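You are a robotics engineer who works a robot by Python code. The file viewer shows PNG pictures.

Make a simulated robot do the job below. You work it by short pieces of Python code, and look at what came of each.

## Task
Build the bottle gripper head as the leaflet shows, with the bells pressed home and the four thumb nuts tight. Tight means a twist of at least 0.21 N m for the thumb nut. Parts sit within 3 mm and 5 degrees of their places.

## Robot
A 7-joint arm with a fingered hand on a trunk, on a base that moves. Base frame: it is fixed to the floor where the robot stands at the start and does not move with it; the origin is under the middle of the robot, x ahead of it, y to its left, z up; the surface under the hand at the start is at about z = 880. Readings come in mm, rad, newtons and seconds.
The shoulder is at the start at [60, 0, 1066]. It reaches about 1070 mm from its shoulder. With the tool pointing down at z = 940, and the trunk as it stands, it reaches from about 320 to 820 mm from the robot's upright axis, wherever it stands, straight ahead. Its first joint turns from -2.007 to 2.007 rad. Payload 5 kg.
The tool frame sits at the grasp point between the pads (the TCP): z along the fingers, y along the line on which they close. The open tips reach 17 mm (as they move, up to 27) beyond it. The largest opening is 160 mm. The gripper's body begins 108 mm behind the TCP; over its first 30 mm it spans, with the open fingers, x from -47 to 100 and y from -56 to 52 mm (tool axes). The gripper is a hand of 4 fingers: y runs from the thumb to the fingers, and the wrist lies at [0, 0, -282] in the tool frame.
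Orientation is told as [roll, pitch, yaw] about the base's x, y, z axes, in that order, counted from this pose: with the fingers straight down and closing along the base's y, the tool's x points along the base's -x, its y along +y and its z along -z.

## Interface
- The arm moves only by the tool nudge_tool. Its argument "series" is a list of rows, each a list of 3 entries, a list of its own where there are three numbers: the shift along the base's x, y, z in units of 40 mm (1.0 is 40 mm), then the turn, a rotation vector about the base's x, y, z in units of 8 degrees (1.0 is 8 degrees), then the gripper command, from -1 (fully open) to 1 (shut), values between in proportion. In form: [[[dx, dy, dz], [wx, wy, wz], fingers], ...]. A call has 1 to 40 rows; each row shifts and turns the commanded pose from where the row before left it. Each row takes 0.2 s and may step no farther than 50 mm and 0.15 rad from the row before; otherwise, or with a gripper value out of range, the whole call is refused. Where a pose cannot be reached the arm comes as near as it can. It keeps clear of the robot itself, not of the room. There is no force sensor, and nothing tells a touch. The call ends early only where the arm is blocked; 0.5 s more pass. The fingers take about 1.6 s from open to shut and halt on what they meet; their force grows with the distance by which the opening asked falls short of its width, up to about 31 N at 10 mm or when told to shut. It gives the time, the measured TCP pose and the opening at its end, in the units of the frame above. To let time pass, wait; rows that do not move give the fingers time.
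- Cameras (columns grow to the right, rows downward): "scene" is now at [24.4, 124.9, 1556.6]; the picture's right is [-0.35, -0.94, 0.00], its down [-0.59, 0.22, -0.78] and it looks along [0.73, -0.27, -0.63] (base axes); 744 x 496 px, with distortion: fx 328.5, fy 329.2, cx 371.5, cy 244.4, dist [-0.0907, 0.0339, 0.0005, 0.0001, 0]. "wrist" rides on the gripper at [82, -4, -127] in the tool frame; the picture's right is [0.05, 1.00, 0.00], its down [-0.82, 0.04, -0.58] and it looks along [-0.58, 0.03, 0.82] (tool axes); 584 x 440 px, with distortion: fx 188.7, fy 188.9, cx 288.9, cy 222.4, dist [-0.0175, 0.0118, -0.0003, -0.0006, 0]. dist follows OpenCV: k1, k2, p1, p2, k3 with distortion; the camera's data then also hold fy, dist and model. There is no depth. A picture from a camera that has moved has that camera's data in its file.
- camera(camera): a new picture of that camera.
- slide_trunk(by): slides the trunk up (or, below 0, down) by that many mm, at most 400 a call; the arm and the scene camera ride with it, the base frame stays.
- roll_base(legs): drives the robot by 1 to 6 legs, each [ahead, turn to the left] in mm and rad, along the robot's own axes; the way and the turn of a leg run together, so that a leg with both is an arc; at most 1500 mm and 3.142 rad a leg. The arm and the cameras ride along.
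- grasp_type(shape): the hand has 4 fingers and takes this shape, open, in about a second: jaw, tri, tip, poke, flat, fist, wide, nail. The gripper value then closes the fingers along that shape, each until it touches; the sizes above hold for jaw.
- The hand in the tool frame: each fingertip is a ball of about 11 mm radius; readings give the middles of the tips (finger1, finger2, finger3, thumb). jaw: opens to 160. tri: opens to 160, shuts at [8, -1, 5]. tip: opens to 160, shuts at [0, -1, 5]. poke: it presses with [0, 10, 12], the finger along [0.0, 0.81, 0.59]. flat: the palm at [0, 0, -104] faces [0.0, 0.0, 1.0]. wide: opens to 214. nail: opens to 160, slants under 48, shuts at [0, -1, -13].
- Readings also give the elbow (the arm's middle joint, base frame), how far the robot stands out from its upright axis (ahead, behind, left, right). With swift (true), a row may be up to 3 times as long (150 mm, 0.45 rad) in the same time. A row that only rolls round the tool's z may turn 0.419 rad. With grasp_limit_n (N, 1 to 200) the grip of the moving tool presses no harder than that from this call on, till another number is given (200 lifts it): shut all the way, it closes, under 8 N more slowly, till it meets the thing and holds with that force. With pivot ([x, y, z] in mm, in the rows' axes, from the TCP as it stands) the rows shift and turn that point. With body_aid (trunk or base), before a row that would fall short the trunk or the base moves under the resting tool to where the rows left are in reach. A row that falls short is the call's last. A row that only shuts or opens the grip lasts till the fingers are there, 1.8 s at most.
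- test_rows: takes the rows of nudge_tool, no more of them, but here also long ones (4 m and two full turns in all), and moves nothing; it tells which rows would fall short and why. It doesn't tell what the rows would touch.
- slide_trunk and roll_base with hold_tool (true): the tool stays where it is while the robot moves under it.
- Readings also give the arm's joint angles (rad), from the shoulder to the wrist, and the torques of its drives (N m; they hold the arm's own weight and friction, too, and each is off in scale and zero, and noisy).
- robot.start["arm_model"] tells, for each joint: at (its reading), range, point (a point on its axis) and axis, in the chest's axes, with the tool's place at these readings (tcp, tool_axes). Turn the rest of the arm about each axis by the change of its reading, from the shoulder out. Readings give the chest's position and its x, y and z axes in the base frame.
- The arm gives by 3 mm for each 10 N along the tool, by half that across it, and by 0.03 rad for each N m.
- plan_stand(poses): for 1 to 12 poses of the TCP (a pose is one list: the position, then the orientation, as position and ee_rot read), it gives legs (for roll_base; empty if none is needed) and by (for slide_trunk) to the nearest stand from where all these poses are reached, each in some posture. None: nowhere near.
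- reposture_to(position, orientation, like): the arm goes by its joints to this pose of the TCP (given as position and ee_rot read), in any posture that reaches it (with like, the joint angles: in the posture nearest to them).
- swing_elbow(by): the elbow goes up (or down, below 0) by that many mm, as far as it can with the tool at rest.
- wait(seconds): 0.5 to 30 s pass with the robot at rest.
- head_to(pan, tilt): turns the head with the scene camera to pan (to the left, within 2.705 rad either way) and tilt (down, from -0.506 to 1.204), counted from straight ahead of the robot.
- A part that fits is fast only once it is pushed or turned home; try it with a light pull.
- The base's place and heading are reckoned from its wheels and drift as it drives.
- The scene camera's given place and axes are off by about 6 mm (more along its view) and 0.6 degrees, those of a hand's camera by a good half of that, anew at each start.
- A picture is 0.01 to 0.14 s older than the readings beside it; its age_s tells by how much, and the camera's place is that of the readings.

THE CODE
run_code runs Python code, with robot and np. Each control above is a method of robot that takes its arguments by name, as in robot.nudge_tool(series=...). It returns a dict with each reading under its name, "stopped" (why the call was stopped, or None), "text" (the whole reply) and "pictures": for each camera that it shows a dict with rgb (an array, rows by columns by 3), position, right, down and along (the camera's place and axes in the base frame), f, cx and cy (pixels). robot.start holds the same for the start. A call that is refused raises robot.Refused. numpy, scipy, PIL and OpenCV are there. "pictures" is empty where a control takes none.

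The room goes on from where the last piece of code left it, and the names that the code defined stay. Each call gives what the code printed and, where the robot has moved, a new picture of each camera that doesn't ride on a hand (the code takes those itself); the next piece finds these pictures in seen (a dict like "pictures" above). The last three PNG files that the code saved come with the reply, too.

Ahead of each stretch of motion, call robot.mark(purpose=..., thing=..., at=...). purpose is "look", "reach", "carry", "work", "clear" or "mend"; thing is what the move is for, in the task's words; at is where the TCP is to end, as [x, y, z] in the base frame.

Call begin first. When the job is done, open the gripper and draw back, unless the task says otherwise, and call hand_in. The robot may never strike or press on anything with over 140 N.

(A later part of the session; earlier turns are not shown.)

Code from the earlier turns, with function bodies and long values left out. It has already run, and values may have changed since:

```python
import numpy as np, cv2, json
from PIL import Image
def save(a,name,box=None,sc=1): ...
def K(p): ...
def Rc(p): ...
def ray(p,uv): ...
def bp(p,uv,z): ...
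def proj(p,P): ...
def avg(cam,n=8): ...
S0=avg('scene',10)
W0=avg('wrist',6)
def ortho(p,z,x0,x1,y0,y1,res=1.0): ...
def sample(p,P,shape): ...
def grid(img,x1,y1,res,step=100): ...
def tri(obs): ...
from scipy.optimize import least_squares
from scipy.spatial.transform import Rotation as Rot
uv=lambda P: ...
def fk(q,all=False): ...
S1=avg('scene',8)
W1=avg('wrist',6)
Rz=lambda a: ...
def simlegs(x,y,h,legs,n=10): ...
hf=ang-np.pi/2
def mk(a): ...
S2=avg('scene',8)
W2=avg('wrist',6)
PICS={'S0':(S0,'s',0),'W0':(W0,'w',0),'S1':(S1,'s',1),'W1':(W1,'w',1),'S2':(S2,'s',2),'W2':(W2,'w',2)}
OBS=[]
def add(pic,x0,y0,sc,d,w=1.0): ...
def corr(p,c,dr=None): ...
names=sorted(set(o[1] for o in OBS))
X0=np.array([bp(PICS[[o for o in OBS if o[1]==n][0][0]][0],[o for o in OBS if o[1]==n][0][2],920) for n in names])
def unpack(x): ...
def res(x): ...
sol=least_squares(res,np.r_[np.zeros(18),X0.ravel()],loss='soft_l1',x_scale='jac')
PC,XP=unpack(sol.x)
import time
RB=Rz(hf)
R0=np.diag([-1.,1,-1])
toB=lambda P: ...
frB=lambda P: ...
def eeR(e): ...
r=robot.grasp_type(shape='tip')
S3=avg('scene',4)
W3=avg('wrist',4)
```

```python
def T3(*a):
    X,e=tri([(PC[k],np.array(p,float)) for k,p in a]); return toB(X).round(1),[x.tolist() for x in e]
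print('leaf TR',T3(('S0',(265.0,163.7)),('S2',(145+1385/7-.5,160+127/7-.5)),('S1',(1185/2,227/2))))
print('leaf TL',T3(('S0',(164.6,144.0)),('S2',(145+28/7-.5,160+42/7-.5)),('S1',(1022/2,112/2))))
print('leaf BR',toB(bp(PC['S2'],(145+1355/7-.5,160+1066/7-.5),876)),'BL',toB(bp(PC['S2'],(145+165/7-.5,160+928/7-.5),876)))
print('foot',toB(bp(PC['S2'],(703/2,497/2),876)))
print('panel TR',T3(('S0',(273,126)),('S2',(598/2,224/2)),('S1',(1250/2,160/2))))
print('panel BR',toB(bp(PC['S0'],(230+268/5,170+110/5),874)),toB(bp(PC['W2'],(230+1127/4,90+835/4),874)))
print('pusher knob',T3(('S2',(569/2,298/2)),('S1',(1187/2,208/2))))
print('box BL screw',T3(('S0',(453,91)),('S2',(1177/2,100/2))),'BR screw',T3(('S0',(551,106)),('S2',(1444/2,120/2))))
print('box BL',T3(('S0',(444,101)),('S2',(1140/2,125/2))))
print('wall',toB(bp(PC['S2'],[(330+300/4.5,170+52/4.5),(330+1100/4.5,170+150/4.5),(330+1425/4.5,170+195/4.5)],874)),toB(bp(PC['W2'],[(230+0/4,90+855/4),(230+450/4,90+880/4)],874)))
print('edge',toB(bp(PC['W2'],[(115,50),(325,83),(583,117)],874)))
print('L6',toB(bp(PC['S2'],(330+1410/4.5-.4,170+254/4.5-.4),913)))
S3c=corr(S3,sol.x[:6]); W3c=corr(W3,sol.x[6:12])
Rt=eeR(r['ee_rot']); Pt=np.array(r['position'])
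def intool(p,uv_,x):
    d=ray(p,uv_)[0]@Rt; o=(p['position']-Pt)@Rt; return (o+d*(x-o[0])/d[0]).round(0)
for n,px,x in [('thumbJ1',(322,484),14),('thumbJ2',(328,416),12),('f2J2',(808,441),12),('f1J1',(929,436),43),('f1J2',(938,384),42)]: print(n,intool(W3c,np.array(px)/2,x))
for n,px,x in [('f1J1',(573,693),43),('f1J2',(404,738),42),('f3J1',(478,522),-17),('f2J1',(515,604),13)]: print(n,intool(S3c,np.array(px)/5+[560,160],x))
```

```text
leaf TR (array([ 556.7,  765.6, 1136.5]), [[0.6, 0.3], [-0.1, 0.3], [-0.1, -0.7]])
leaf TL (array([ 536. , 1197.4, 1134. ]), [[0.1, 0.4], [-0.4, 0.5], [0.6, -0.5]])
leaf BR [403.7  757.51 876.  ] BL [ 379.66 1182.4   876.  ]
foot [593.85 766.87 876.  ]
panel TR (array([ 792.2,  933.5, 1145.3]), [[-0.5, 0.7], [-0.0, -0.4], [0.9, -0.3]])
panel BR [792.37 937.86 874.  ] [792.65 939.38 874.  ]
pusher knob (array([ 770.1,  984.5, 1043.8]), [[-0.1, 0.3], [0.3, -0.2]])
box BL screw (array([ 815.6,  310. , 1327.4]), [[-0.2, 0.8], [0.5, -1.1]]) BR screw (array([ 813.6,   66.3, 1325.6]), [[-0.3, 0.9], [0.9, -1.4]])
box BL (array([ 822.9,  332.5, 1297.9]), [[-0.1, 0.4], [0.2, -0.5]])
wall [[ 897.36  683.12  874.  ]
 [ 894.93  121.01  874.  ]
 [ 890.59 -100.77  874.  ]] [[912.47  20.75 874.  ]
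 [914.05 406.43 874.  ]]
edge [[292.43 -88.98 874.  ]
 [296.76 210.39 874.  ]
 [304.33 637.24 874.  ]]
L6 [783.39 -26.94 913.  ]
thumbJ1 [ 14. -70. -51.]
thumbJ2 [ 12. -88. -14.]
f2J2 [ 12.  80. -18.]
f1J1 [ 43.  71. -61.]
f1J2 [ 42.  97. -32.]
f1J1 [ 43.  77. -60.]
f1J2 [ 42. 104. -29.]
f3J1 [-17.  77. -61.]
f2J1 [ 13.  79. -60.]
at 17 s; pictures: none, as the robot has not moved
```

```python
def Rtool(yaw,lean=(0,0)):
    # B frame (x=into bench, y=left). lean: degrees by which the wrist is moved toward +x,+y
    return Rot.from_rotvec(np.radians([-lean[1],lean[0],0])).as_matrix()@Rz(np.radians(yaw))@R0
def measB(r): return toB(r['position']), RB.T@eeR(r['ee_rot'])
def decomp(R,near):
    z=-R[:,2]; a=np.arccos(np.clip(z[2],-1,1)); n=np.linalg.norm(z[:2]); l=np.degrees(a)*z[:2]/n if n>1e-9 else np.zeros(2)
    M=Rot.from_rotvec(np.radians([-l[1],l[0],0])).as_matrix().T@R@R0
    y=np.degrees(np.arctan2(M[1,0],M[0,0])); y+=360*round((near-y)/360); return y,l
p_,R_=measB(r); y_,l_=decomp(R_,0)
class St: pass
st=St(); st.x=np.r_[p_,y_,l_]; st.w=160.; st.r=r; st.lim=None
def W(p,yaw=None,lean=None,w=None,v=45,om=8.0): return dict(p=p,yaw=yaw,lean=lean,w=w,v=v,om=om)
def plan(wps,smooth=2.0,x0=None,w0=None):
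    x=np.array(st.x if x0 is None else x0,float); T=[0]; X=[x.copy()]; G=[]; w=st.w if w0 is None else w0
    for a in wps:
        y=x.copy(); y[:3]=a['p']
        if a['yaw'] is not None: y[3]=a['yaw']
        if a['lean'] is not None: y[4:]=a['lean']
        n=max(np.linalg.norm(y[:3]-x[:3])/a['v'],np.linalg.norm(y[3:]-x[3:])/a['om'],1e-3)
        if a['w'] is not None: w=a['w']
        G.append(w); T.append(T[-1]+n); X.append(y); x=y
    T=np.array(T); X=np.array(X); N=int(np.ceil(T[-1]+smooth-0.05)); N=max(N,1)
    ts=np.arange(1,N+1)*(T[-1]+smooth)/N; out=[]; gs=[]
    for t in ts:
        tt=t-np.linspace(0,smooth,21); out.append([np.interp(tt,T,X[:,k]).mean() for k in range(6)])
        gs.append(G[min(max(np.searchsorted(T,t-(smooth if smooth else 0)-1e-6)-1,0),len(G)-1)])
    out=np.array(out); out[-1]=X[-1]; gs[-1]=G[-1]
    return out,gs
def torows(path,gs,x0=None):
    x=st.x if x0 is None else x0; rows=[]
    for y,w in zip(path,gs):
        dR=Rot.from_matrix(Rtool(y[3],y[4:])@Rtool(x[3],x[4:]).T).as_rotvec()
        rows.append([(frB(y[:3]-x[:3])/40).tolist(),(frB(dR)/np.radians(8)).tolist(),float(np.clip(1-w/80,-1,1))]); x=y
    return rows
# ---- clearance model
def handpts(w):
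    h=w/2; C=[]
    def seg(a,b,r0,r1,n=5):
        for t in np.linspace(0,1,n): C.append(list(np.array(a)*(1-t)+np.array(b)*t)+[r0*(1-t)+r1*t])
    for x in (30,-30):
        seg((x,36,-110),(x,76,-60),14,14,6); seg((x,76,-60),(x,101,-30),14,12); seg((x,101,-30),(x,123,-13),12,11,4)
    j1=(0,50+0.15*h,-52); j2=(0,20+0.77*h,-19)
    seg((0,36,-110),j1,14,14); seg(j1,j2,14,12); seg(j2,(0,h+11,6),12,11,4)
    j1=(0,-52-0.23*h,-51); j2=(0,-21-0.84*h,-15)
    seg((0,-40,-110),j1,16,16); seg(j1,j2,16,12); seg(j2,(0,-h-13,4),12,11,4)
    for x in (-25,25):
        for y in (-30,28): seg((x,y,-128),(x,y,-170),26,26,3)
    seg((0,0,-180),(0,0,-290),55,65,5); seg((82,-4,-127),(70,-4,-160),24,24,3)
    return np.array(C)
def sd_cyl(P,c,r,z0,z1):
    a=np.linalg.norm(P[:,:2]-np.array(c)[:2],axis=1)-r; b=np.maximum(z0-P[:,2],P[:,2]-z1)
    return np.minimum(np.maximum(a,b),0)+np.hypot(np.maximum(a,0),np.maximum(b,0))
def sd_box(P,c,h,R=np.eye(3)):
    q=np.abs((P-c)@R)-h; return np.linalg.norm(np.maximum(q,0),axis=1)+np.minimum(q.max(1),0)
def quadbox(a,b,c,t):
    a,b,c=map(np.array,(a,b,c)); e1=b-a; e2=c-a; e2=e2-e1*(e1@e2)/(e1@e1); n=np.cross(e1,e2)
    R=np.array([e/np.linalg.norm(e) for e in (e1,e2,n)]).T
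    return (a+e1/2+e2/2,np.array([np.linalg.norm(e1)/2,np.linalg.norm(e2)/2,t]),R)
ZT=874.
BOX={'bench':(np.array([600,880,ZT-15]),np.array([303,970,15]),np.eye(3)),'wall':(np.array([950,800,1200]),np.array([55,1500,800]),np.eye(3)),
 'leaflet':quadbox((404.,757,876),(557.,766,1137),(380.,1182,876),3),'wallbox':(np.array([860,185,1500]),np.array([50,152,203]),np.eye(3)),
 'panel':(np.array([800,1300,1010]),np.array([10,367,137]),np.eye(3)),'panelparts':(np.array([770,1300,1010]),np.array([25,325,70]),np.eye(3)),
 'plate':(np.array([428,367,896]),np.array([65,152,23]),np.eye(3)),'tray':(np.array([454,669,882]),np.array([110,70,8]),np.eye(3)),
 'leafprop':(np.array([510,980,900]),np.array([85,190,26]),np.eye(3))}
CYL={}
for n in names:
    b=toB(XP[n])
    if n[0]=='T': CYL[n]=[b[:2],4,919,1000]
    if n[0]=='b': CYL[n]=[b[:2],23,889,931.5]
    if n[0]=='L': CYL[n]=[b[:2] if n!='L6' else np.array([783.,-27]),22,ZT,914]
    if n[0]=='S': CYL[n]=[b[:2],10,ZT,925]
    if n[0]=='N': CYL[n]=[b[:2],16,ZT,890]
def clear(path,gs,skip=(),held=None,top=4,x0=None,w0=None):
    best={}; xs=np.vstack([st.x if x0 is None else x0,path]); ws=[st.w if w0 is None else w0]+list(gs); wc=ws[0]
    for i in range(len(path)):
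        for t in (0.34,0.67,1.0):
            wc+=np.clip(ws[i+1]-wc,-6.5,6.5)
            x=xs[i]*(1-t)+xs[i+1]*t; H=handpts(max(wc,held[0]) if held else wc)
            if held: H=np.vstack([H,held[1]])
            P=H[:,:3]@Rtool(x[3],x[4:]).T+x[:3]
            for k,v in list(BOX.items())+list(CYL.items()):
                if k in skip: continue
                d=((sd_box(P,*v) if k in BOX else sd_cyl(P,*v))-H[:,3]); j=d.argmin()
                if k not in best or d[j]<best[k][0]: best[k]=(round(float(d[j]),1),i,H[j,:3].round().tolist())
    return sorted(best.items(),key=lambda a:a[1][0])[:top]
def test(path,gs,x0=None):
    if len(path)>40:
        i=np.unique(np.linspace(0,len(path)-1,40).round().astype(int)); path=path[i]; gs=[gs[k] for k in i]
    return robot.test_rows(series=torows(path,gs,x0))['text']
def run(path,gs,**kw):
    for i in range(0,len(path),40):
        r=robot.nudge_tool(series=torows(path[i:i+40],gs[i:i+40]),**kw); st.r=r
        st.x=np.array(path[i:i+40][-1]); st.w=gs[i:i+40][-1]
        if r['stopped'] or 'short' in r['text']:
            print('!!',r['text']); raise RuntimeError('stopped')
    return r
def show(r=None):
    r=r or st.r; p,R=measB(r); y,l=decomp(R,st.x[3])
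    print('t',r['time_s'],'meas',p,round(y,2),l,'err',p-st.x[:3],'w',r['grip_width'],'tips',r['fingertips'][1],r['fingertips'][3],'\n   q',r['joint angles'],'tq',r['joint torques'],'chest',r['chest position'][2])
def mark(purpose,thing,p): robot.mark(purpose=purpose,thing=thing,at=frB(p).round(1).tolist())
print(st.x)
pa,ga=plan([W([425,390,1070],-110,(0,0),70),W([385,635,985],-225)])
print(len(pa),clear(pa,ga)); print(test(pa,ga))
```

```text
[ 392.83  164.59 1103.2     3.08    0.      0.  ]
31 [('Tnl', (-1.1, 24, [0.0, 46.0, 6.0])), ('bnr', (41.7, 30, [0.0, 46.0, 6.0])), ('Tfl', (43.8, 22, [0.0, 46.0, 6.0])), ('bmr', (45.1, 30, [0.0, -48.0, 4.0]))]
every row is in reach
fingertips at the last pose, as now bent (base frame): [[604.0, 121.0, 998.0], [638.0, 150.0, 979.0], [606.0, 181.0, 998.0], [821.0, 142.0, 981.0]]
at 17 s; pictures: scene
```

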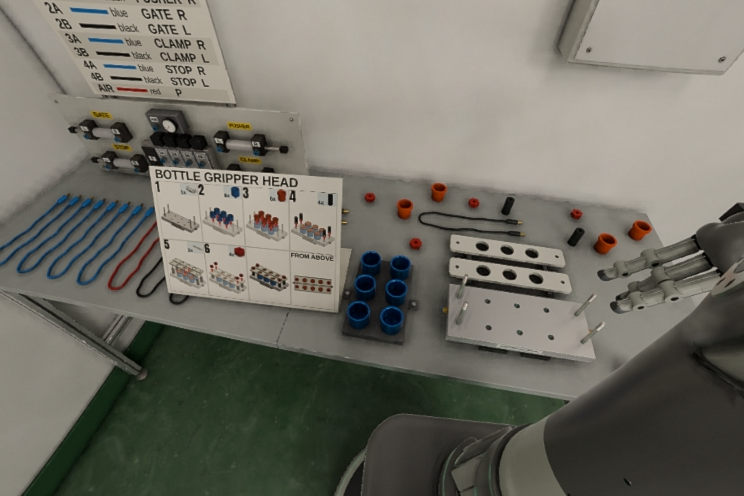

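```python
pa,ga=plan([W([425,375,1050],-110,(0,0),70)]); print(len(pa),clear(pa,ga))
mark("reach","bell",[385,635,925])
run(pa,ga); show()
LOG={}
def snap(name,n=5):
    p=avg('wrist',n); p['r']=st.r; p['x']=st.x.copy(); LOG[name]=p; return p
p=snap('A1'); save(p['rgb'],'a.png',None,2.5)
```

```text
17 [('Tnr', (63.6, 8, [0.0, -48.0, 4.0])), ('Tfr', (77.9, 6, [0.0, 46.0, 6.0])), ('Tnl', (101.2, 16, [0.0, -48.0, 4.0])), ('plate', (114.0, 16, [0.0, 46.0, 6.0]))]
t 21.2 meas [ 423.24  375.9  1048.8 ] -110.03 [-0.03  0.07] err [-1.76  0.9  -1.2 ] w 69.7 tips [-1.0, 45.2, 5.6] [0.2, -47.8, 4.4] 
   q [1.114, -0.291, 0.695, 2.197, -0.195, 1.393, -0.511] tq [-0.63, -4.1, -4.22, -9.04, -0.02, -0.05, -0.08] chest 1065.8
at 21 s; pictures: scene, a.png
```

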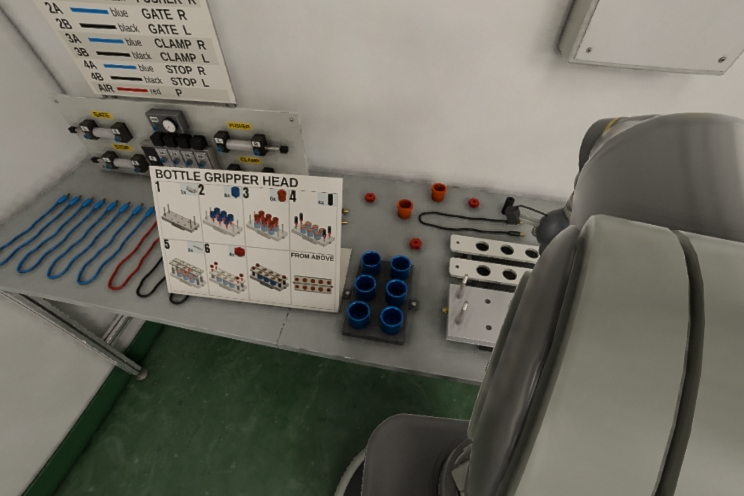

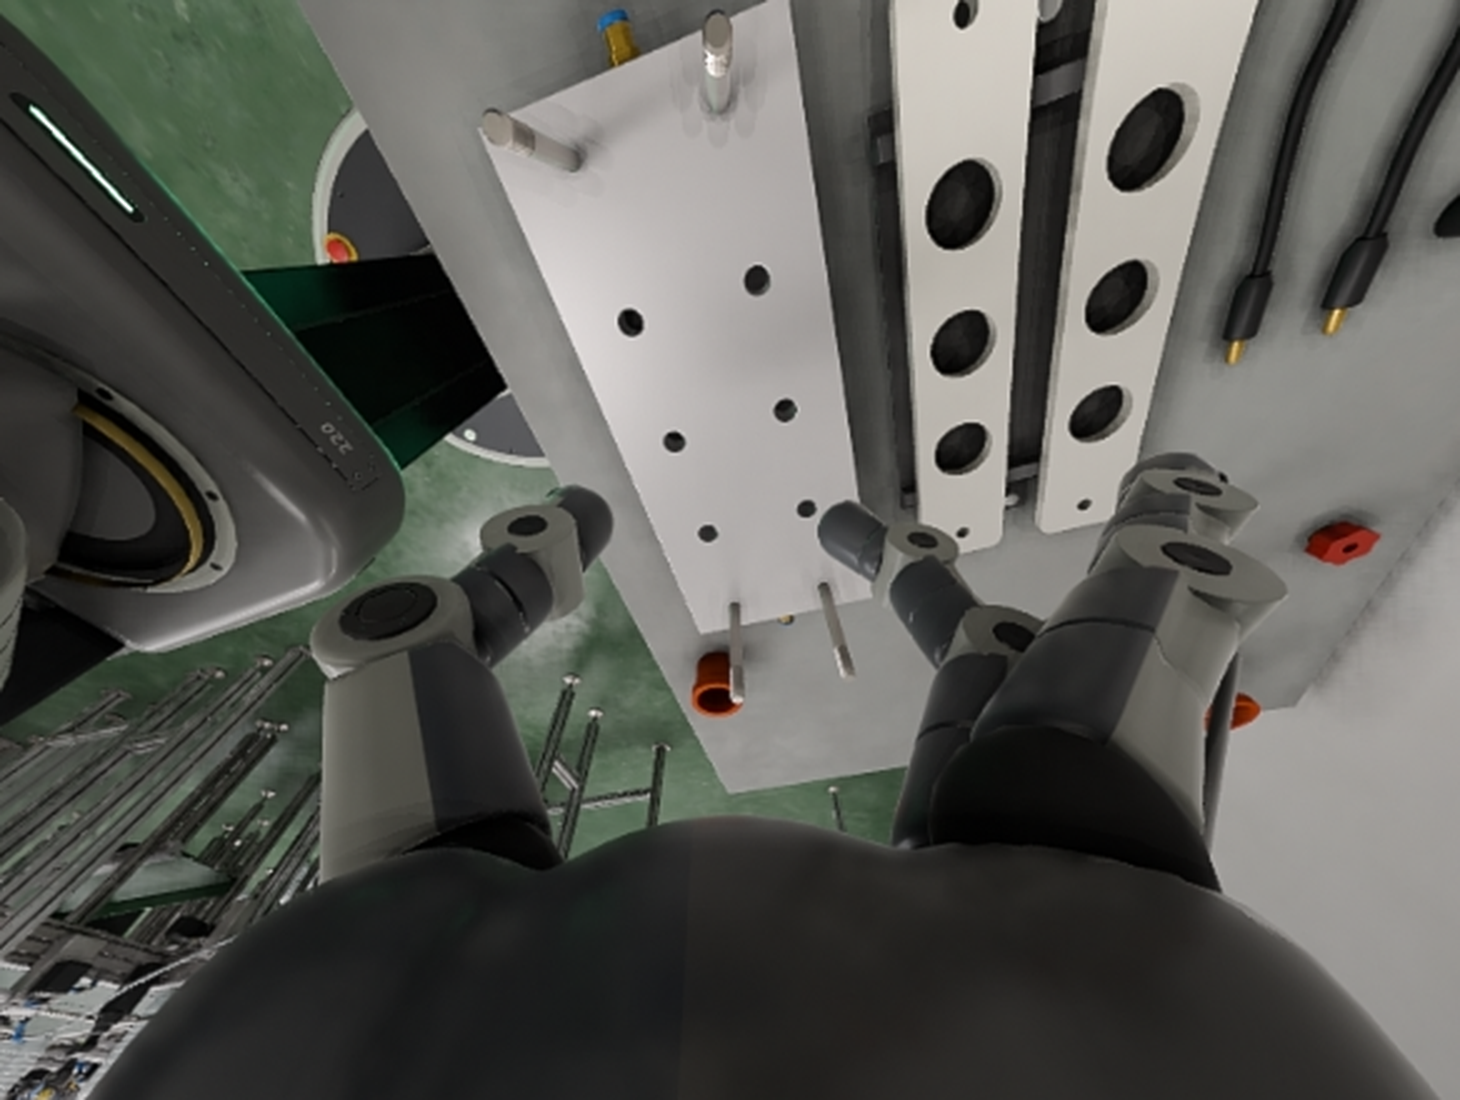

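```python
pa,ga=plan([W([392,615,1035],-215),W([386,634,970],-225,v=30)]); print(len(pa),clear(pa,ga))
run(pa,ga); show()
p=snap('A2'); save(p['rgb'],'a.png',None,2.5)
```

```text
18 [('Tnl', (22.4, 10, [0.0, 46.0, 6.0])), ('bnr', (28.7, 17, [0.0, 46.0, 6.0])), ('bmr', (31.6, 17, [0.0, -48.0, 4.0])), ('bnl', (33.3, 17, [0.0, -48.0, 4.0]))]
t 25.2 meas [387.1  635.08 968.7 ] -225.03 [ 0.16 -0.08] err [ 1.1   1.08 -1.3 ] w 69.8 tips [-1.0, 45.2, 5.6] [0.2, -47.8, 4.4] 
   q [0.386, -0.154, 0.838, 2.316, -0.15, 1.094, 2.471] tq [-0.44, -5.69, -2.62, -7.83, -0.06, 0.07, -0.05] chest 1065.8
at 25 s; pictures: scene, a.png
```

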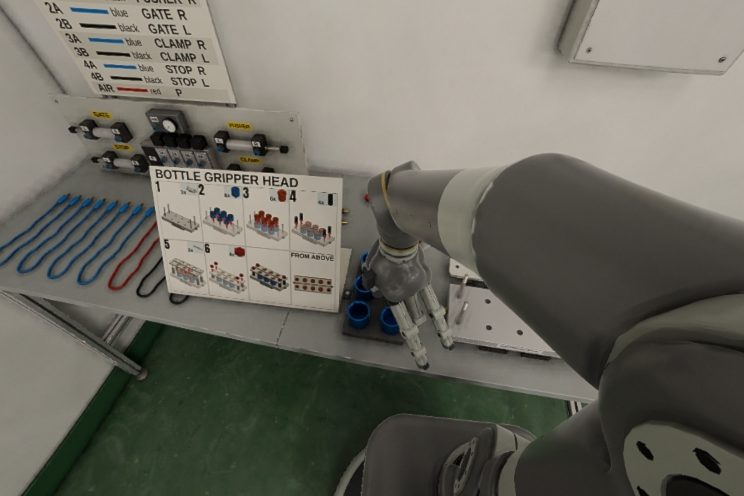

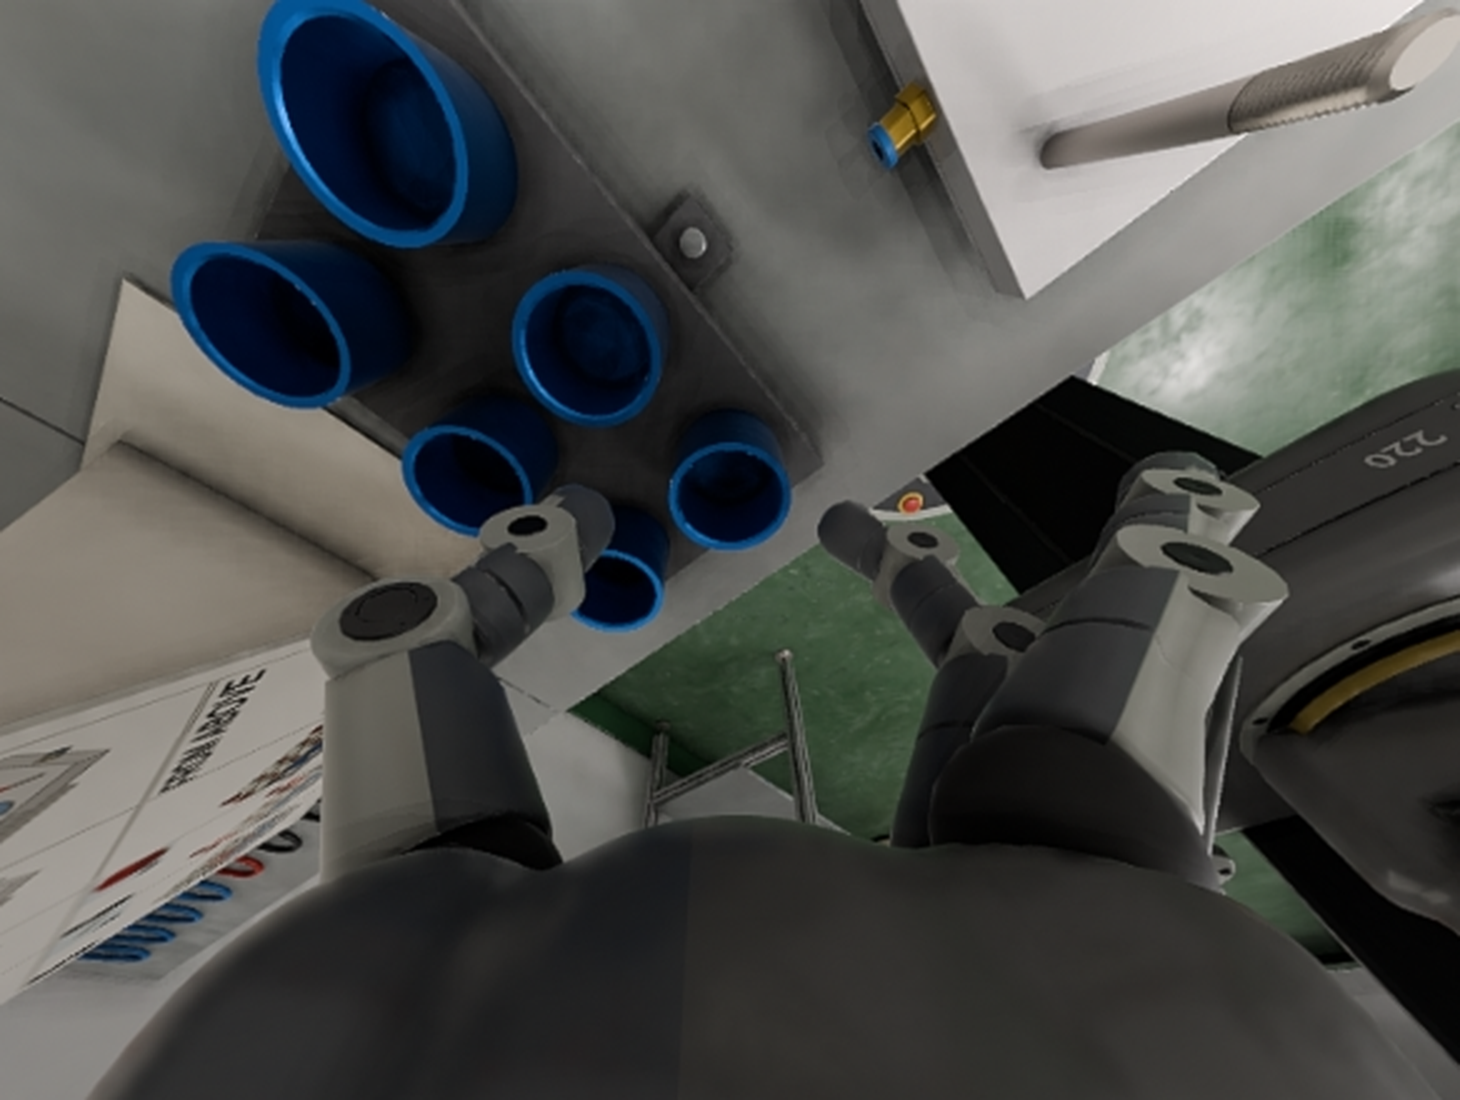

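```python
from scipy.ndimage import map_coordinates, gaussian_filter1d
def camB(p,c):
    q=corr(p,c); q['position']=toB(q['position'])
    for k in ('right','down','along'): q[k]=toB(q[k])
    return q
def chan(p,kind):
    a=p['rgb'].astype(float)
    return {'blue':a[...,2]-a[...,0],'gray':a.mean(2),'red':a[...,0]-a[...,2],'R':a[...,0],'B':a[...,2],'rg':a[...,0]-a[...,1]}[kind]
def basis(n):
    n=np.array(n,float); n/=np.linalg.norm(n); e1=np.cross([0,1,0],n); e1/=np.linalg.norm(e1); return e1,np.cross(n,e1)
def circ(c,r,n=(0,0,1),N=48,th=None):
    e1,e2=basis(n); th=np.linspace(0,2*np.pi,N,endpoint=False) if th is None else th
    return np.array(c)+r*(np.cos(th)[:,None]*e1+np.sin(th)[:,None]*e2)
def findedge(I,q,nr,sign,sr):
    s=np.arange(-sr-1,sr+1.01,0.1)
    xy=q[:,None,:]+nr[:,None,:]*s[None,:,None]
    pr=map_coordinates(I,[xy[...,1],xy[...,0]],order=3,mode='nearest',prefilter=True)
    g=gaussian_filter1d(pr,5,axis=1,order=1)*10
    g=np.abs(g) if sign==0 else g*sign
    m=np.abs(s)<=sr; gi=np.where(m[None],g,-1e9); j=gi.argmax(1); mag=gi[np.arange(len(q)),j]
    ok=(np.abs(s[j])<sr-0.05)&(q[:,0]>2)&(q[:,1]>2)&(q[:,0]<I.shape[1]-3)&(q[:,1]<I.shape[0]-3)
    return q+nr*s[j][:,None],mag,ok
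def cedges(p,I,c,r,sign,sr,n=(0,0,1),N=48,thr=4):
    q=proj(p,circ(c,r,n,N)); t=np.roll(q,-1,0)-np.roll(q,1,0); nr=np.c_[t[:,1],-t[:,0]]; nr/=np.linalg.norm(nr,axis=1)[:,None]
    nr*=np.sign(((q-q.mean(0))*nr).sum(1))[:,None]
    e,mag,ok=findedge(I,q,nr,sign,sr); ok&=mag>max(thr,0.25*np.percentile(mag,75)); return e[ok]
def cres(p,e,c,r,n=(0,0,1)):
    # residual in pixels of edge points from the circle
    n=np.array(n,float); n/=np.linalg.norm(n); d=ray(p,e); o=p['position']; P=o+d*(((c-o)@n)/(d@n))[:,None]
    rad=P-c; L=np.linalg.norm(rad,axis=1); u=rad/L[:,None]; Q=c+u*r
    a=proj(p,Q); t=proj(p,Q+np.cross(n,u)*0.1)-a; t/=np.linalg.norm(t,axis=1)[:,None]
    return np.abs((e-a)[:,0]*t[:,1]-(e-a)[:,1]*t[:,0])*np.sign(L-r)
def fitc(p,kind,c,rs,signs,srs=(3,1.5,1.2),n=(0,0,1),free='r',N=48):
    I=chan(p,kind); c=np.array(c,float); rs=np.array(rs,float)
    for it,sr in enumerate(srs):
        E=[cedges(p,I,c,r,s,sr,n,N) for r,s in zip(rs,signs)]
        if min(len(e) for e in E)<8: return None
        fr=free if it>0 else ''
        def un(x): return c+np.r_[x[:2],x[2] if fr=='z' else 0], rs+(x[2:2+len(rs)] if fr=='r' else 0)
        f=lambda x: np.concatenate([cres(p,e,un(x)[0],r,n) for e,r in zip(E,un(x)[1])])
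        s=least_squares(f,np.zeros(2+(len(rs) if fr=='r' else 1 if fr=='z' else 0)),loss='cauchy',f_scale=0.3); c,rs=un(s.x)
    return dict(c=c,rs=rs,E=E,rms=float(np.median(np.abs(s.fun))),n=len(s.fun),px=proj(p,c))
def draw(p,curves,name,box=None,sc=4,pts=()):
    box=box or (0,0,p['rgb'].shape[1],p['rgb'].shape[0])
    im=np.array(Image.fromarray(p['rgb']).crop(box).resize((int((box[2]-box[0])*sc),int((box[3]-box[1])*sc)),Image.BICUBIC))
    f=lambda q: np.round(((q-np.array(box[:2])+.5)*sc-.5)*16).astype(np.int32)
    for i,C in enumerate(curves):
        for a in f(proj(p,C)): cv2.circle(im,(int(a[0]),int(a[1])),14,(255,255,0),-1,cv2.LINE_AA,4)
    for a in pts:
        a=f(np.array(a)); cv2.circle(im,(int(a[0]),int(a[1])),24,(255,0,255),-1,cv2.LINE_AA,4)
    Image.fromarray(im).save(name)
CW=sol.x[6:12].copy(); CS=sol.x[:6].copy()
XB={n:toB(XP[n]) for n in names}; XB['L6']=np.array([783.,-27,913])
A1=camB(LOG['A1'],CW); A2=camB(LOG['A2'],CW)
z25=lambda X,Y: np.array([(X+.5)/2.5-.5,(Y+.5)/2.5-.5])
F2={}
for n,px in dict(bfr=(365,120),bfl=(262,324),bmr=(587,346),bml=(467,479),bnr=(730,495),bnl=(612,590)).items():
    g=XB[n].copy()
    c0=bp(A2,z25(*px),931.5) if n in('bnr','bmr','bml') else g
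    f=fitc(A2,'blue',c0,[18.5,22],[1,-1],srs=(3,2,1.2,1.2)); F2[n]=f; print(n,g,f['c'],f['rs'],round(f['rms'],2),f['n'])
draw(A2,[circ(f['c'],r) for f in F2.values() for r in f['rs']],'a.png',(50,0,350,270),5)
F1={}
for n,px in dict(Hnl=(630,322),Hfl=(757,280),Hnm=(674,441),Hfm=(785,409),Hnr=(708,533),Hfr=(807,509)).items():
    f=fitc(A1,'gray',bp(A1,z25(*px),919),[6],[1],N=24); F1[n]=f; print(n,XB[n],f['c'],f['rs'],round(f['rms'],2),f['n'])
draw(A1,[circ(f['c'],r,N=16) for f in F1.values() for r in f['rs']],'b.png',(180,0,500,300),5)
```

```text
bfr [523.57 632.24 931.8 ] [520.09 635.4  931.8 ] [20.23 23.6 ] 0.22 78
bfl [524.81 702.73 931.36] [521.1  706.69 931.36] [19.86 23.62] 0.32 96
bmr [453.21 633.47 933.56] [449.06 637.1  931.5 ] [19.75 23.76] 0.18 96
bml [456.41 704.07 930.38] [450.25 707.99 931.5 ] [19.92 23.79] 0.23 76
bnr [384.98 634.72 930.65] [378.21 638.42 931.5 ] [20.24 23.85] 0.17 96
bnl [385.15 705.01 931.71] [379.39 709.19 931.71] [19.8  23.94] 0.11 66
Hnl [397.87 431.65 918.66] [393.02 426.98 919.  ] [6.24] 0.08 24
Hfl [462.04 430.89 919.19] [457.54 425.97 919.  ] [6.18] 0.1 24
Hnm [396.69 367.24 918.94] [391.88 362.62 919.  ] [6.14] 0.05 24
Hfm [460.37 366.47 919.93] [456.41 361.58 919.  ] [6.18] 0.09 24
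Hnr [395.56 302.82 918.85] [390.82 298.37 919.  ] [6.23] 0.09 24
Hfr [459.73 301.96 919.46] [455.39 297.3  919.  ] [6.05] 0.02 24
at 25 s; pictures: a.png, b.png
```

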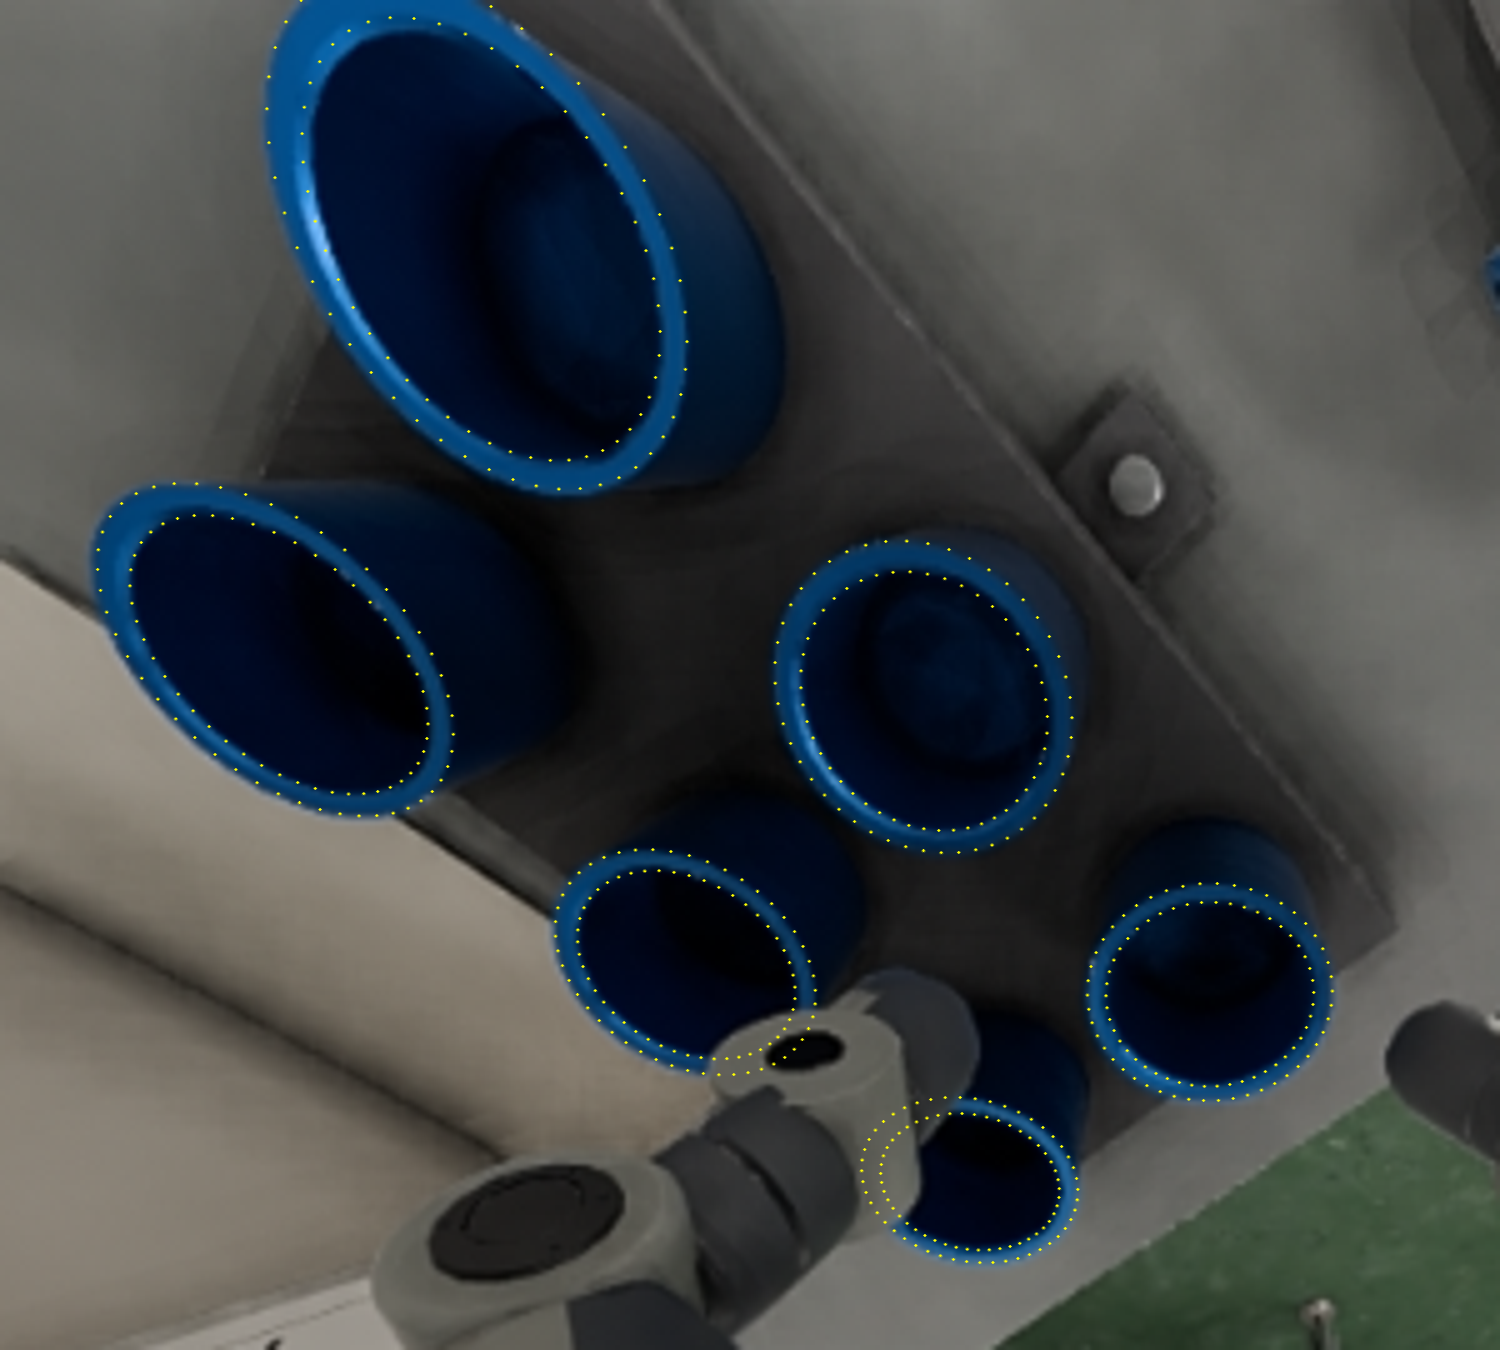

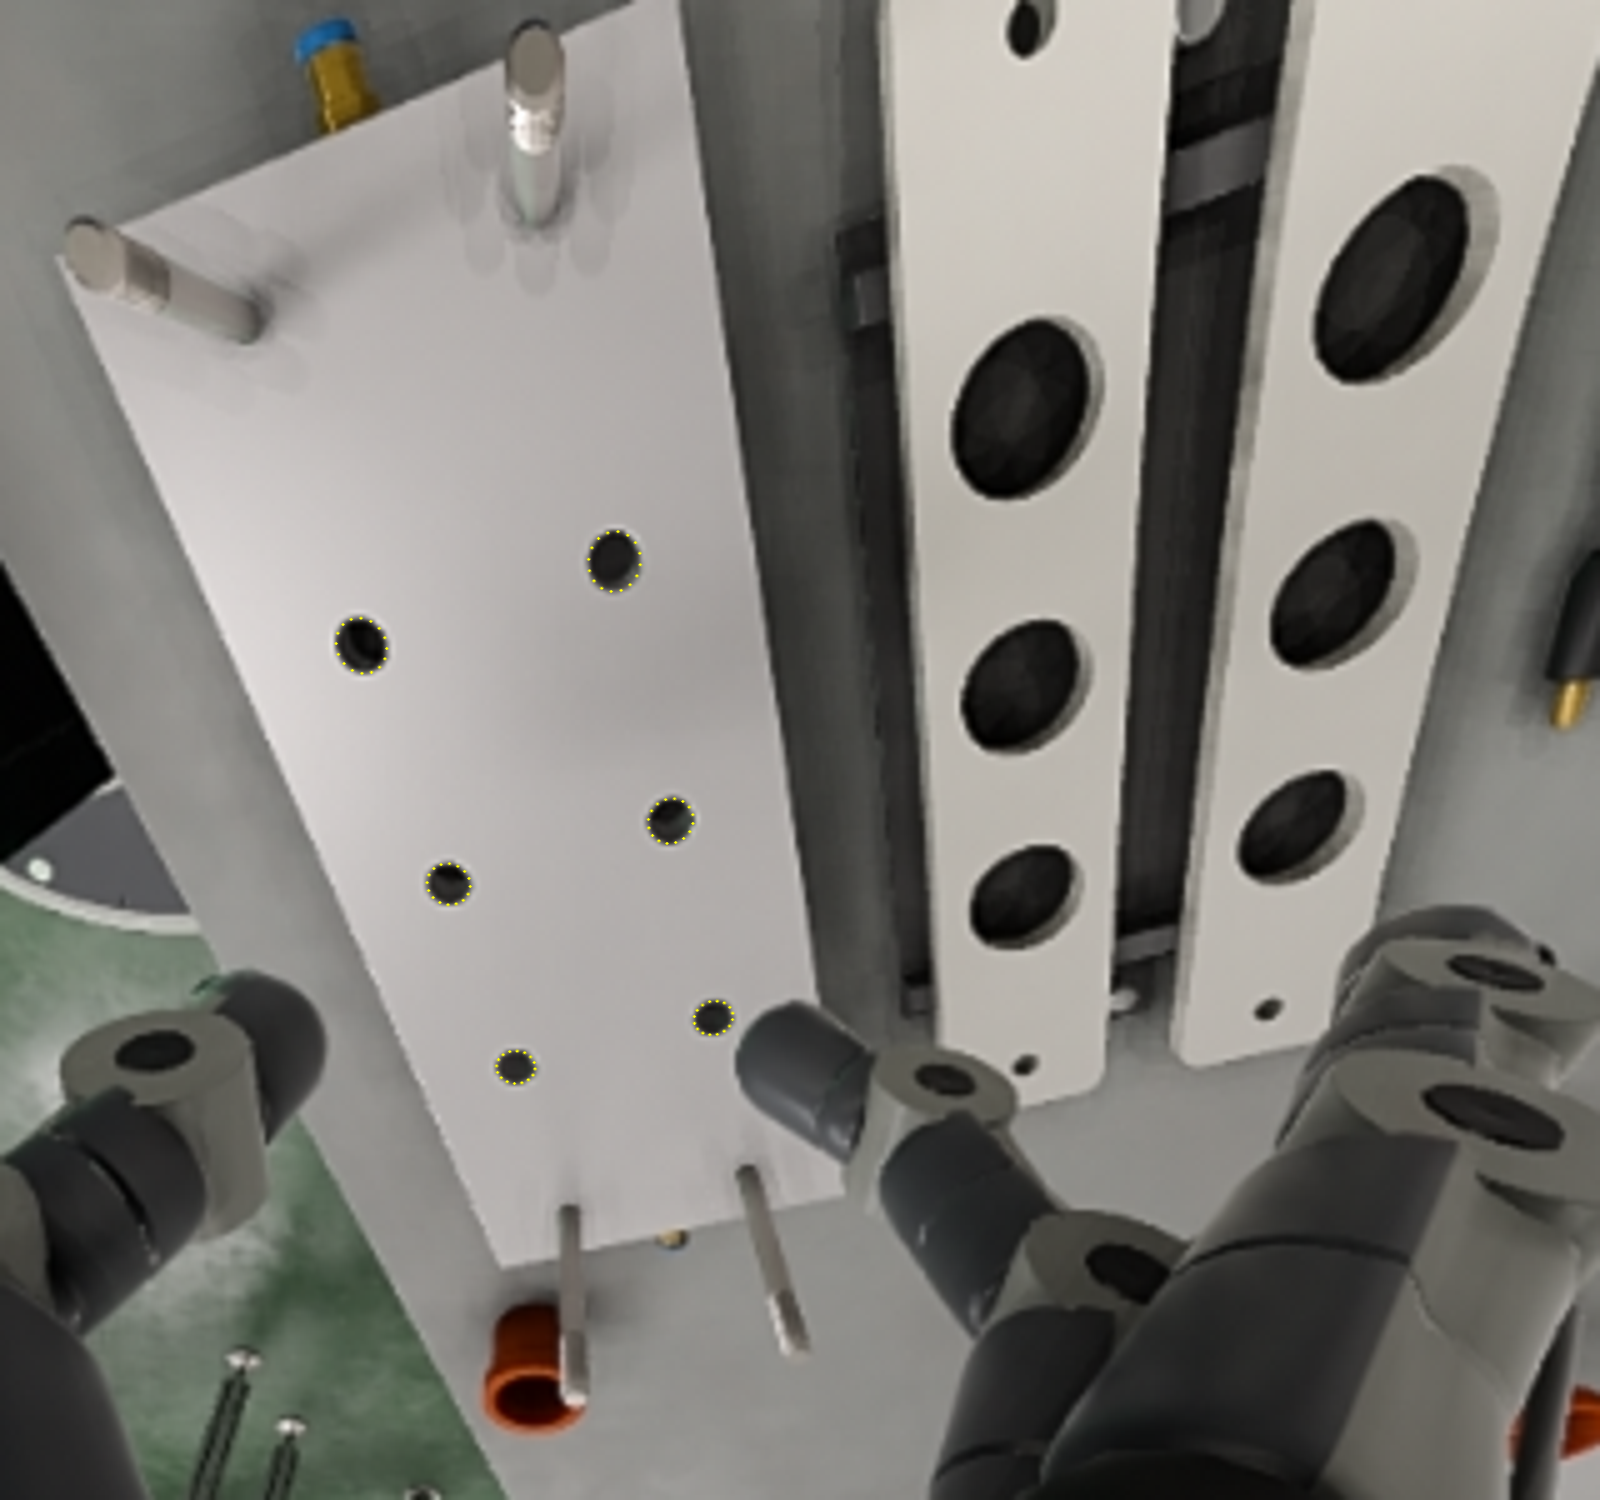

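```python
PICS['A1']=(LOG['A1'],'w',2); PICS['A2']=(LOG['A2'],'w',2); PICS['W3']=(W3,'w',2)
def addpx(pic,d,w):
    for k,q in d.items():
        OBS[:]=[o for o in OBS if not(o[0]==pic and o[1]==k)]; OBS.append((pic,k,np.array(q,float),w))
addpx('A1',{k:f['px'] for k,f in F1.items()},3); addpx('A2',{k:f['px'] for k,f in F2.items()},2.5)
add('A1',180,0,5,dict(Tnl=(95,260),Tfl=(535,63),Tnr=(573,1397),Tfr=(795,1347),Pnl=(1028,22),Pnr=(1027,1065),Pfr=(1270,1010),Bnr=(569,1213),Bfr=(746,1173)),0.8)
add('A1',0,0,2.5,dict(N3=(1353,549)),0.8)
add('A2',0,0,2.5,dict(Tnl=(1427,52)),0.5)
add('A2',50,0,5,dict(scr=(1135,485)),0.8)
OBS[:]=[o for o in OBS if o[1]!='L6']
# refine holes and bells in the earlier pictures by edge fits
for k in ['W1','W3','S2','W2']:
    base=PC[k] if k in PC else corr(W3,CW); q=camB(base,np.zeros(6))
    for n in ['Hnl','Hnm','Hnr','Hfl','Hfm','Hfr']:
        if k=='W2': continue
        if k=='W3' and n=='Hfm': continue
        f=fitc(q,'gray',XB[n],[6.1],[1],srs=(2,1.2,1.0),N=20)
        if f and f['rms']<0.15: addpx(k,{n:f['px']},2)
    for n in ['bnl','bnr','bml','bmr','bfl','bfr']:
        if k=='S2' or (k=='W2' and n in('bmr','bfr','bfl')):
            f=fitc(q,'blue',XB[n],[23.8],[-1],srs=(2,1.2,1.0),N=32)
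            if f: print(k,n,f['px']-proj(q,XB[n]),f['rs'],round(f['rms'],2))
def bundle(verbose=True,grid=None,sp=(0.5,0.0015)):
    global CW,CS,PB,XB,names,NZ
    names=sorted(set(o[1] for o in OBS)); keys=[k for k in PICS if any(o[0]==k for o in OBS)]
    by={k:[o for o in OBS if o[0]==k] for k in keys}
    I={k:np.array([names.index(o[1]) for o in by[k]]) for k in keys}; Q={k:np.array([o[2] for o in by[k]]) for k in keys}; Wt={k:np.array([o[3] for o in by[k]])[:,None]/0.3 for k in keys}
    nk=len(keys); o0=18+6*nk
    def cams(x):
        dr={0:x[12:15],1:x[12:15]+x[15:18],2:None}
        return {k:camB(corr(PICS[k][0],(x[:6] if PICS[k][1]=='s' else x[6:12])+x[18+6*i:24+6*i],dr[PICS[k][2]]),np.zeros(6)) for i,k in enumerate(keys)}
    def res(x):
        P=cams(x); X=x[o0:].reshape(-1,3); D=dict(zip(names,X)); r=[((proj(P[k],X[I[k]])-Q[k])*Wt[k]).ravel() for k in keys]
        r+=[x[:3]/5,x[3:6]/0.008,x[6:9]/2.5,x[9:12]/0.005,x[12:14]/20,[x[14]/0.03],x[15:17]/6,[x[17]/0.015],(x[18:o0].reshape(-1,6)/np.repeat(sp,3)).ravel()]
        for g,s in (('H',0.15),('b',0.3),('T',0.3),('P',0.3),('S',0.5),('N',0.5),('L',0.5)):
            z=np.array([D[n][2] for n in names if n[0]==g]); r.append((z-z.mean())/s)
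        for c in('nl','nr','fl','fr'): r.append((D['T'+c][:2]-D['B'+c][:2])/0.3); r.append([(D['B'+c][2]-D['Hnm'][2])/0.5])
        if grid:
            H={n:D[n] for n in names if n[0] in 'HT'}; e=(H['Hnl']+H['Hfl']-H['Hnr']-H['Hfr'])[:2]; e/=np.linalg.norm(e); e2=np.array([e[1],-e[0]]); c=np.mean([H[n][:2] for n in H if n[0]=='H'],0)
            for n in H: r.append((H[n][:2]-c-e*grid*dict(l=1,m=0,r=-1)[n[2]]*(2 if n[0]=='T' else 1)-e2*grid/2*dict(f=1,n=-1)[n[1]])/0.1)
        return np.concatenate(r)
    x0=np.r_[CS,CW,sol.x[12:18],np.zeros(6*nk),np.array([XB[n] for n in names]).ravel()]
    s=least_squares(res,x0,loss='soft_l1',x_scale='jac',max_nfev=40)
    CS=s.x[:6]; CW=s.x[6:12]; PB=cams(s.x); XB.update(dict(zip(names,s.x[o0:].reshape(-1,3)))); NZ=dict(zip(keys,s.x[18:o0].reshape(-1,6)))
    cov=np.linalg.inv(s.jac.T@s.jac)
    print('CW',CW.round(4).tolist(),'sd',np.sqrt(np.diag(cov))[6:12].round(4).tolist(),'CS',CS.round(4).tolist(),'rms',np.sqrt(np.mean(s.fun**2)))
    if verbose:
        for k in keys: print(k,NZ[k][:3],NZ[k][3:]*1000,np.abs(proj(PB[k],np.array([XB[n] for n in names])[I[k]])-Q[k]).max().round(2))
        for n in names: print(n,XB[n],end='; ')
bundle()
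```

```text
S2 bnl [-0.13  0.18] [24.71] 0.09
S2 bnr [0.05 0.42] [24.67] 0.09
S2 bml [-0.12  0.03] [24.99] 0.1
S2 bmr [0.04 0.11] [24.77] 0.09
S2 bfl [-0.05 -0.41] [24.89] 0.12
S2 bfr [-0.11 -0.25] [24.77] 0.09
W2 bmr [-0.93  0.12] [24.08] 0.12
W2 bfl [0.21 0.93] [23.94] 0.1
W2 bfr [0.07 0.46] [24.55] 0.25
CW [0.4309, 0.234, -0.2502, 0.0015, -0.0008, -0.0045] sd [0.9235, 1.7307, 2.0485, 0.0016, 0.0025, 0.0033] CS [-1.1872, 3.2225, -2.1554, 0.0054, -0.0017, -0.0016] rms 21.472987843838848
S0 [ 0.1   0.05 -0.28] [-0.37  0.03 -0.47] 16.56
W0 [-0.08  0.15 -0.03] [0.4  0.42 0.97] 14.48
W1 [ 0.03 -0.04  0.17] [0.23 0.47 0.  ] 1.12
S2 [-0.11  0.04  0.25] [0.39 0.04 0.34] 22.19
W2 [0.11 0.16 0.03] [ 0.17  0.83 -0.49] 17.61
A1 [ 0.89 -1.85 -2.72] [-8.13 -6.37 -0.9 ] 158.86
A2 [-0.39 -3.4  -1.63] [-4.16  0.58 -0.26] 0.33
W3 [-0.08  0.14 -0.17] [ 0.46 -0.47  0.55] 0.12
Bfl [462.23 495.53 919.29]; Bfr [458.24 237.2  918.71]; Bnl [397.84 495.96 918.88]; Bnr [393.76 238.27 918.85]; Hfl [461.68 430.88 918.86]; Hfm [460.74 366.31 918.88]; Hfr [459.8  301.98 918.83]; Hnl [397.03 431.68 918.92]; Hnm [396.08 367.24 918.87]; Hnr [395.22 302.94 918.8 ]; L1 [808.42 882.9  912.5 ]; L2 [750.92 645.14 912.49]; L3 [842.41 551.53 912.51]; L4 [348.09 135.05 912.42]; L5 [712.31  91.58 912.48]; N1 [793.52 753.12 890.29]; N2 [631.82 601.55 890.24]; N3 [738.28 394.1  890.79]; N4 [832.58 134.67 890.21]; Pfl [647.53 492.83 894.6 ]; Pfr [643.75 234.88 894.61]; Pnl [566.91 494.85 894.61]; Pnr [562.76 236.03 894.6 ]; S1 [694.55 889.66 923.38]; S2 [815.   345.22 923.05]; S3 [721.34 168.91 923.33]; S4 [577.82 -43.41 923.26]; Tfl [462.24 495.53 999.23]; Tfr [458.28 237.62 999.11]; Tnl [397.56 495.96 999.56]; Tnr [393.7  238.41 999.36]; bfl [524.75 702.85 931.93]; bfr [523.95 632.15 932.09]; bml [454.29 703.81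 932.2 ]; bmr [453.11 633.55 932.41]; bnl [384.07 704.94 932.21]; bnr [382.95 634.76 932.28]; scr [452.54 590.32 878.66];
at 25 s; pictures: none, as the robot has not moved
```

```python
OBS[:]=[(o[0],'N4',o[2],o[3]) if (o[0]=='A1' and o[1]=='N3') else o for o in OBS]
XB['N3']=toB(XP['N3'])
t0=time.time(); bundle(); print(time.time()-t0); print(); bundle(grid=64)
```

```text
CW [1.9489, -1.9471, -3.1695, 0.0029, 0.0029, -0.0059] sd [0.5719, 2.0909, 2.9619, 0.0014, 0.0018, 0.0023] CS [-1.9312, 4.5575, -2.6513, 0.0039, -0.0047, -0.0038] rms 0.8636986141689694
S0 [ 0.04  0.01 -0.2 ] [-0.42 -0.41 -0.69] 0.87
W0 [-0.01  0.24 -0.06] [0.8  0.52 0.65] 3.29
W1 [-0.01 -0.13  0.2 ] [-0.71  0.68  0.35] 1.1
S2 [-0.06  0.02  0.17] [0.56 0.26 0.53] 0.96
W2 [-0.05  0.11  0.06] [ 0.94 -0.22 -1.62] 1.02
A1 [-0.23 -0.06 -0.31] [-1.01  1.03  0.94] 0.98
A2 [ 0.35 -0.57  0.25] [-0.33 -0.89 -0.66] 0.17
W3 [ 0.04  0.19 -0.26] [ 0.55 -0.87 -0.38] 0.07
Bfl [460.21 494.7  921.49]; Bfr [454.99 237.2  921.09]; Bnl [396.   495.3  921.11]; Bnr [390.64 238.43 921.3 ]; Hfl [459.06 430.12 921.23]; Hfm [457.78 365.93 921.25]; Hfr [456.57 301.81 921.2 ]; Hnl [394.72 431.22 921.23]; Hnm [393.41 367.   921.22]; Hnr [392.22 302.88 921.23]; L1 [807.11 880.48 914.97]; L2 [748.27 642.82 914.96]; L3 [839.26 549.17 914.99]; L4 [344.86 135.7  914.84]; L5 [708.19  90.95 914.98]; N1 [792.15 750.73 891.99]; N2 [629.76 600.02 892.09]; N3 [822.77 439.36 891.74]; N4 [830.34 133.42 892.03]; Pfl [644.52 491.31 897.38]; Pfr [639.36 234.2  897.37]; Pnl [563.01 492.62 897.42]; Pnr [559.03 235.68 897.33]; S1 [692.96 886.68 926.06]; S2 [811.27 343.66 925.82]; S3 [717.14 168.15 926.06]; S4 [573.37 -43.26 925.98]; Tfl [ 460.29  494.7  1001.15]; Tfr [ 455.09  237.68 1001.01]; Tnl [ 395.88  495.3  1001.26]; Tnr [ 390.62  238.61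 1001.28]; bfl [522.67 700.87 934.3 ]; bfr [521.56 630.47 934.44]; bml [452.62 702.24 934.53]; bmr [451.24 632.15 934.74]; bnl [382.57 703.72 934.55]; bnr [381.35 633.65 934.57]; scr [450.5  589.28 881.  ]; 15.317729711532593

CW [2.3856, -1.4125, -3.3261, 0.0023, 0.0026, -0.0061] sd [0.557, 1.9247, 2.7692, 0.0014, 0.0019, 0.0023] CS [-1.2685, 4.099, -1.0678, 0.0044, -0.005, -0.0039] rms 0.8664411319073235
S0 [ 0.02 -0.   -0.2 ] [-0.44 -0.18 -0.77] 0.96
W0 [-0.03  0.21 -0.06] [0.71 0.6  0.65] 3.27
W1 [-0.01 -0.15  0.22] [-0.64  0.44  0.21] 1.05
S2 [-0.03  0.03  0.19] [0.6  0.03 0.61] 1.07
W2 [0.07 0.2  0.16] [ 0.78 -0.18 -1.41] 0.98
A1 [-0.84 -0.04 -0.18] [-0.62  1.66  1.17] 1.04
A2 [ 0.49 -0.88 -0.02] [-0.43 -1.07 -0.68] 0.2
W3 [ 0.12  0.2  -0.2 ] [ 0.45 -0.99 -0.44] 0.06
Bfl [459.74 493.99 922.85]; Bfr [454.69 237.61 922.34]; Bnl [395.92 495.05 922.39]; Bnr [390.75 238.94 922.57]; Hfl [458.6  429.92 922.56]; Hfm [457.35 365.95 922.55]; Hfr [456.13 301.99 922.5 ]; Hnl [394.56 431.09 922.55]; Hnm [393.3  367.12 922.54]; Hnr [392.09 303.17 922.52]; L1 [805.17 878.34 916.31]; L2 [746.62 641.72 916.31]; L3 [837.24 548.43 916.33]; L4 [344.89 136.51 916.19]; L5 [706.83  91.92 916.33]; N1 [790.36 749.19 893.32]; N2 [628.69 599.14 893.41]; N3 [820.93 439.03 893.06]; N4 [828.51 134.21 893.35]; Pfl [643.41 490.83 898.68]; Pfr [638.31 234.66 898.68]; Pnl [562.24 492.19 898.73]; Pnr [558.28 236.13 898.64]; S1 [691.61 884.74 927.32]; S2 [809.46 343.68 927.05]; S3 [715.76 168.83 927.31]; S4 [572.7  -41.79 927.23]; Tfl [ 459.81  493.97 1002.29]; Tfr [ 454.85  237.96 1002.03]; Tnl [ 395.81  495.11 1002.22]; Tnr [ 390.83  239.17 1002.25]; bfl [521.98 699.67 935.49]; bfr [520.92 629.64 935.62]; bml [452.27 701.03 935.71]; bmr [450.91 631.29 935.93]; bnl [382.56 702.5  935.71]; bnr [381.34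 632.78 935.74]; scr [450.17 588.57 882.42];
at 25 s; pictures: none, as the robot has not moved
```

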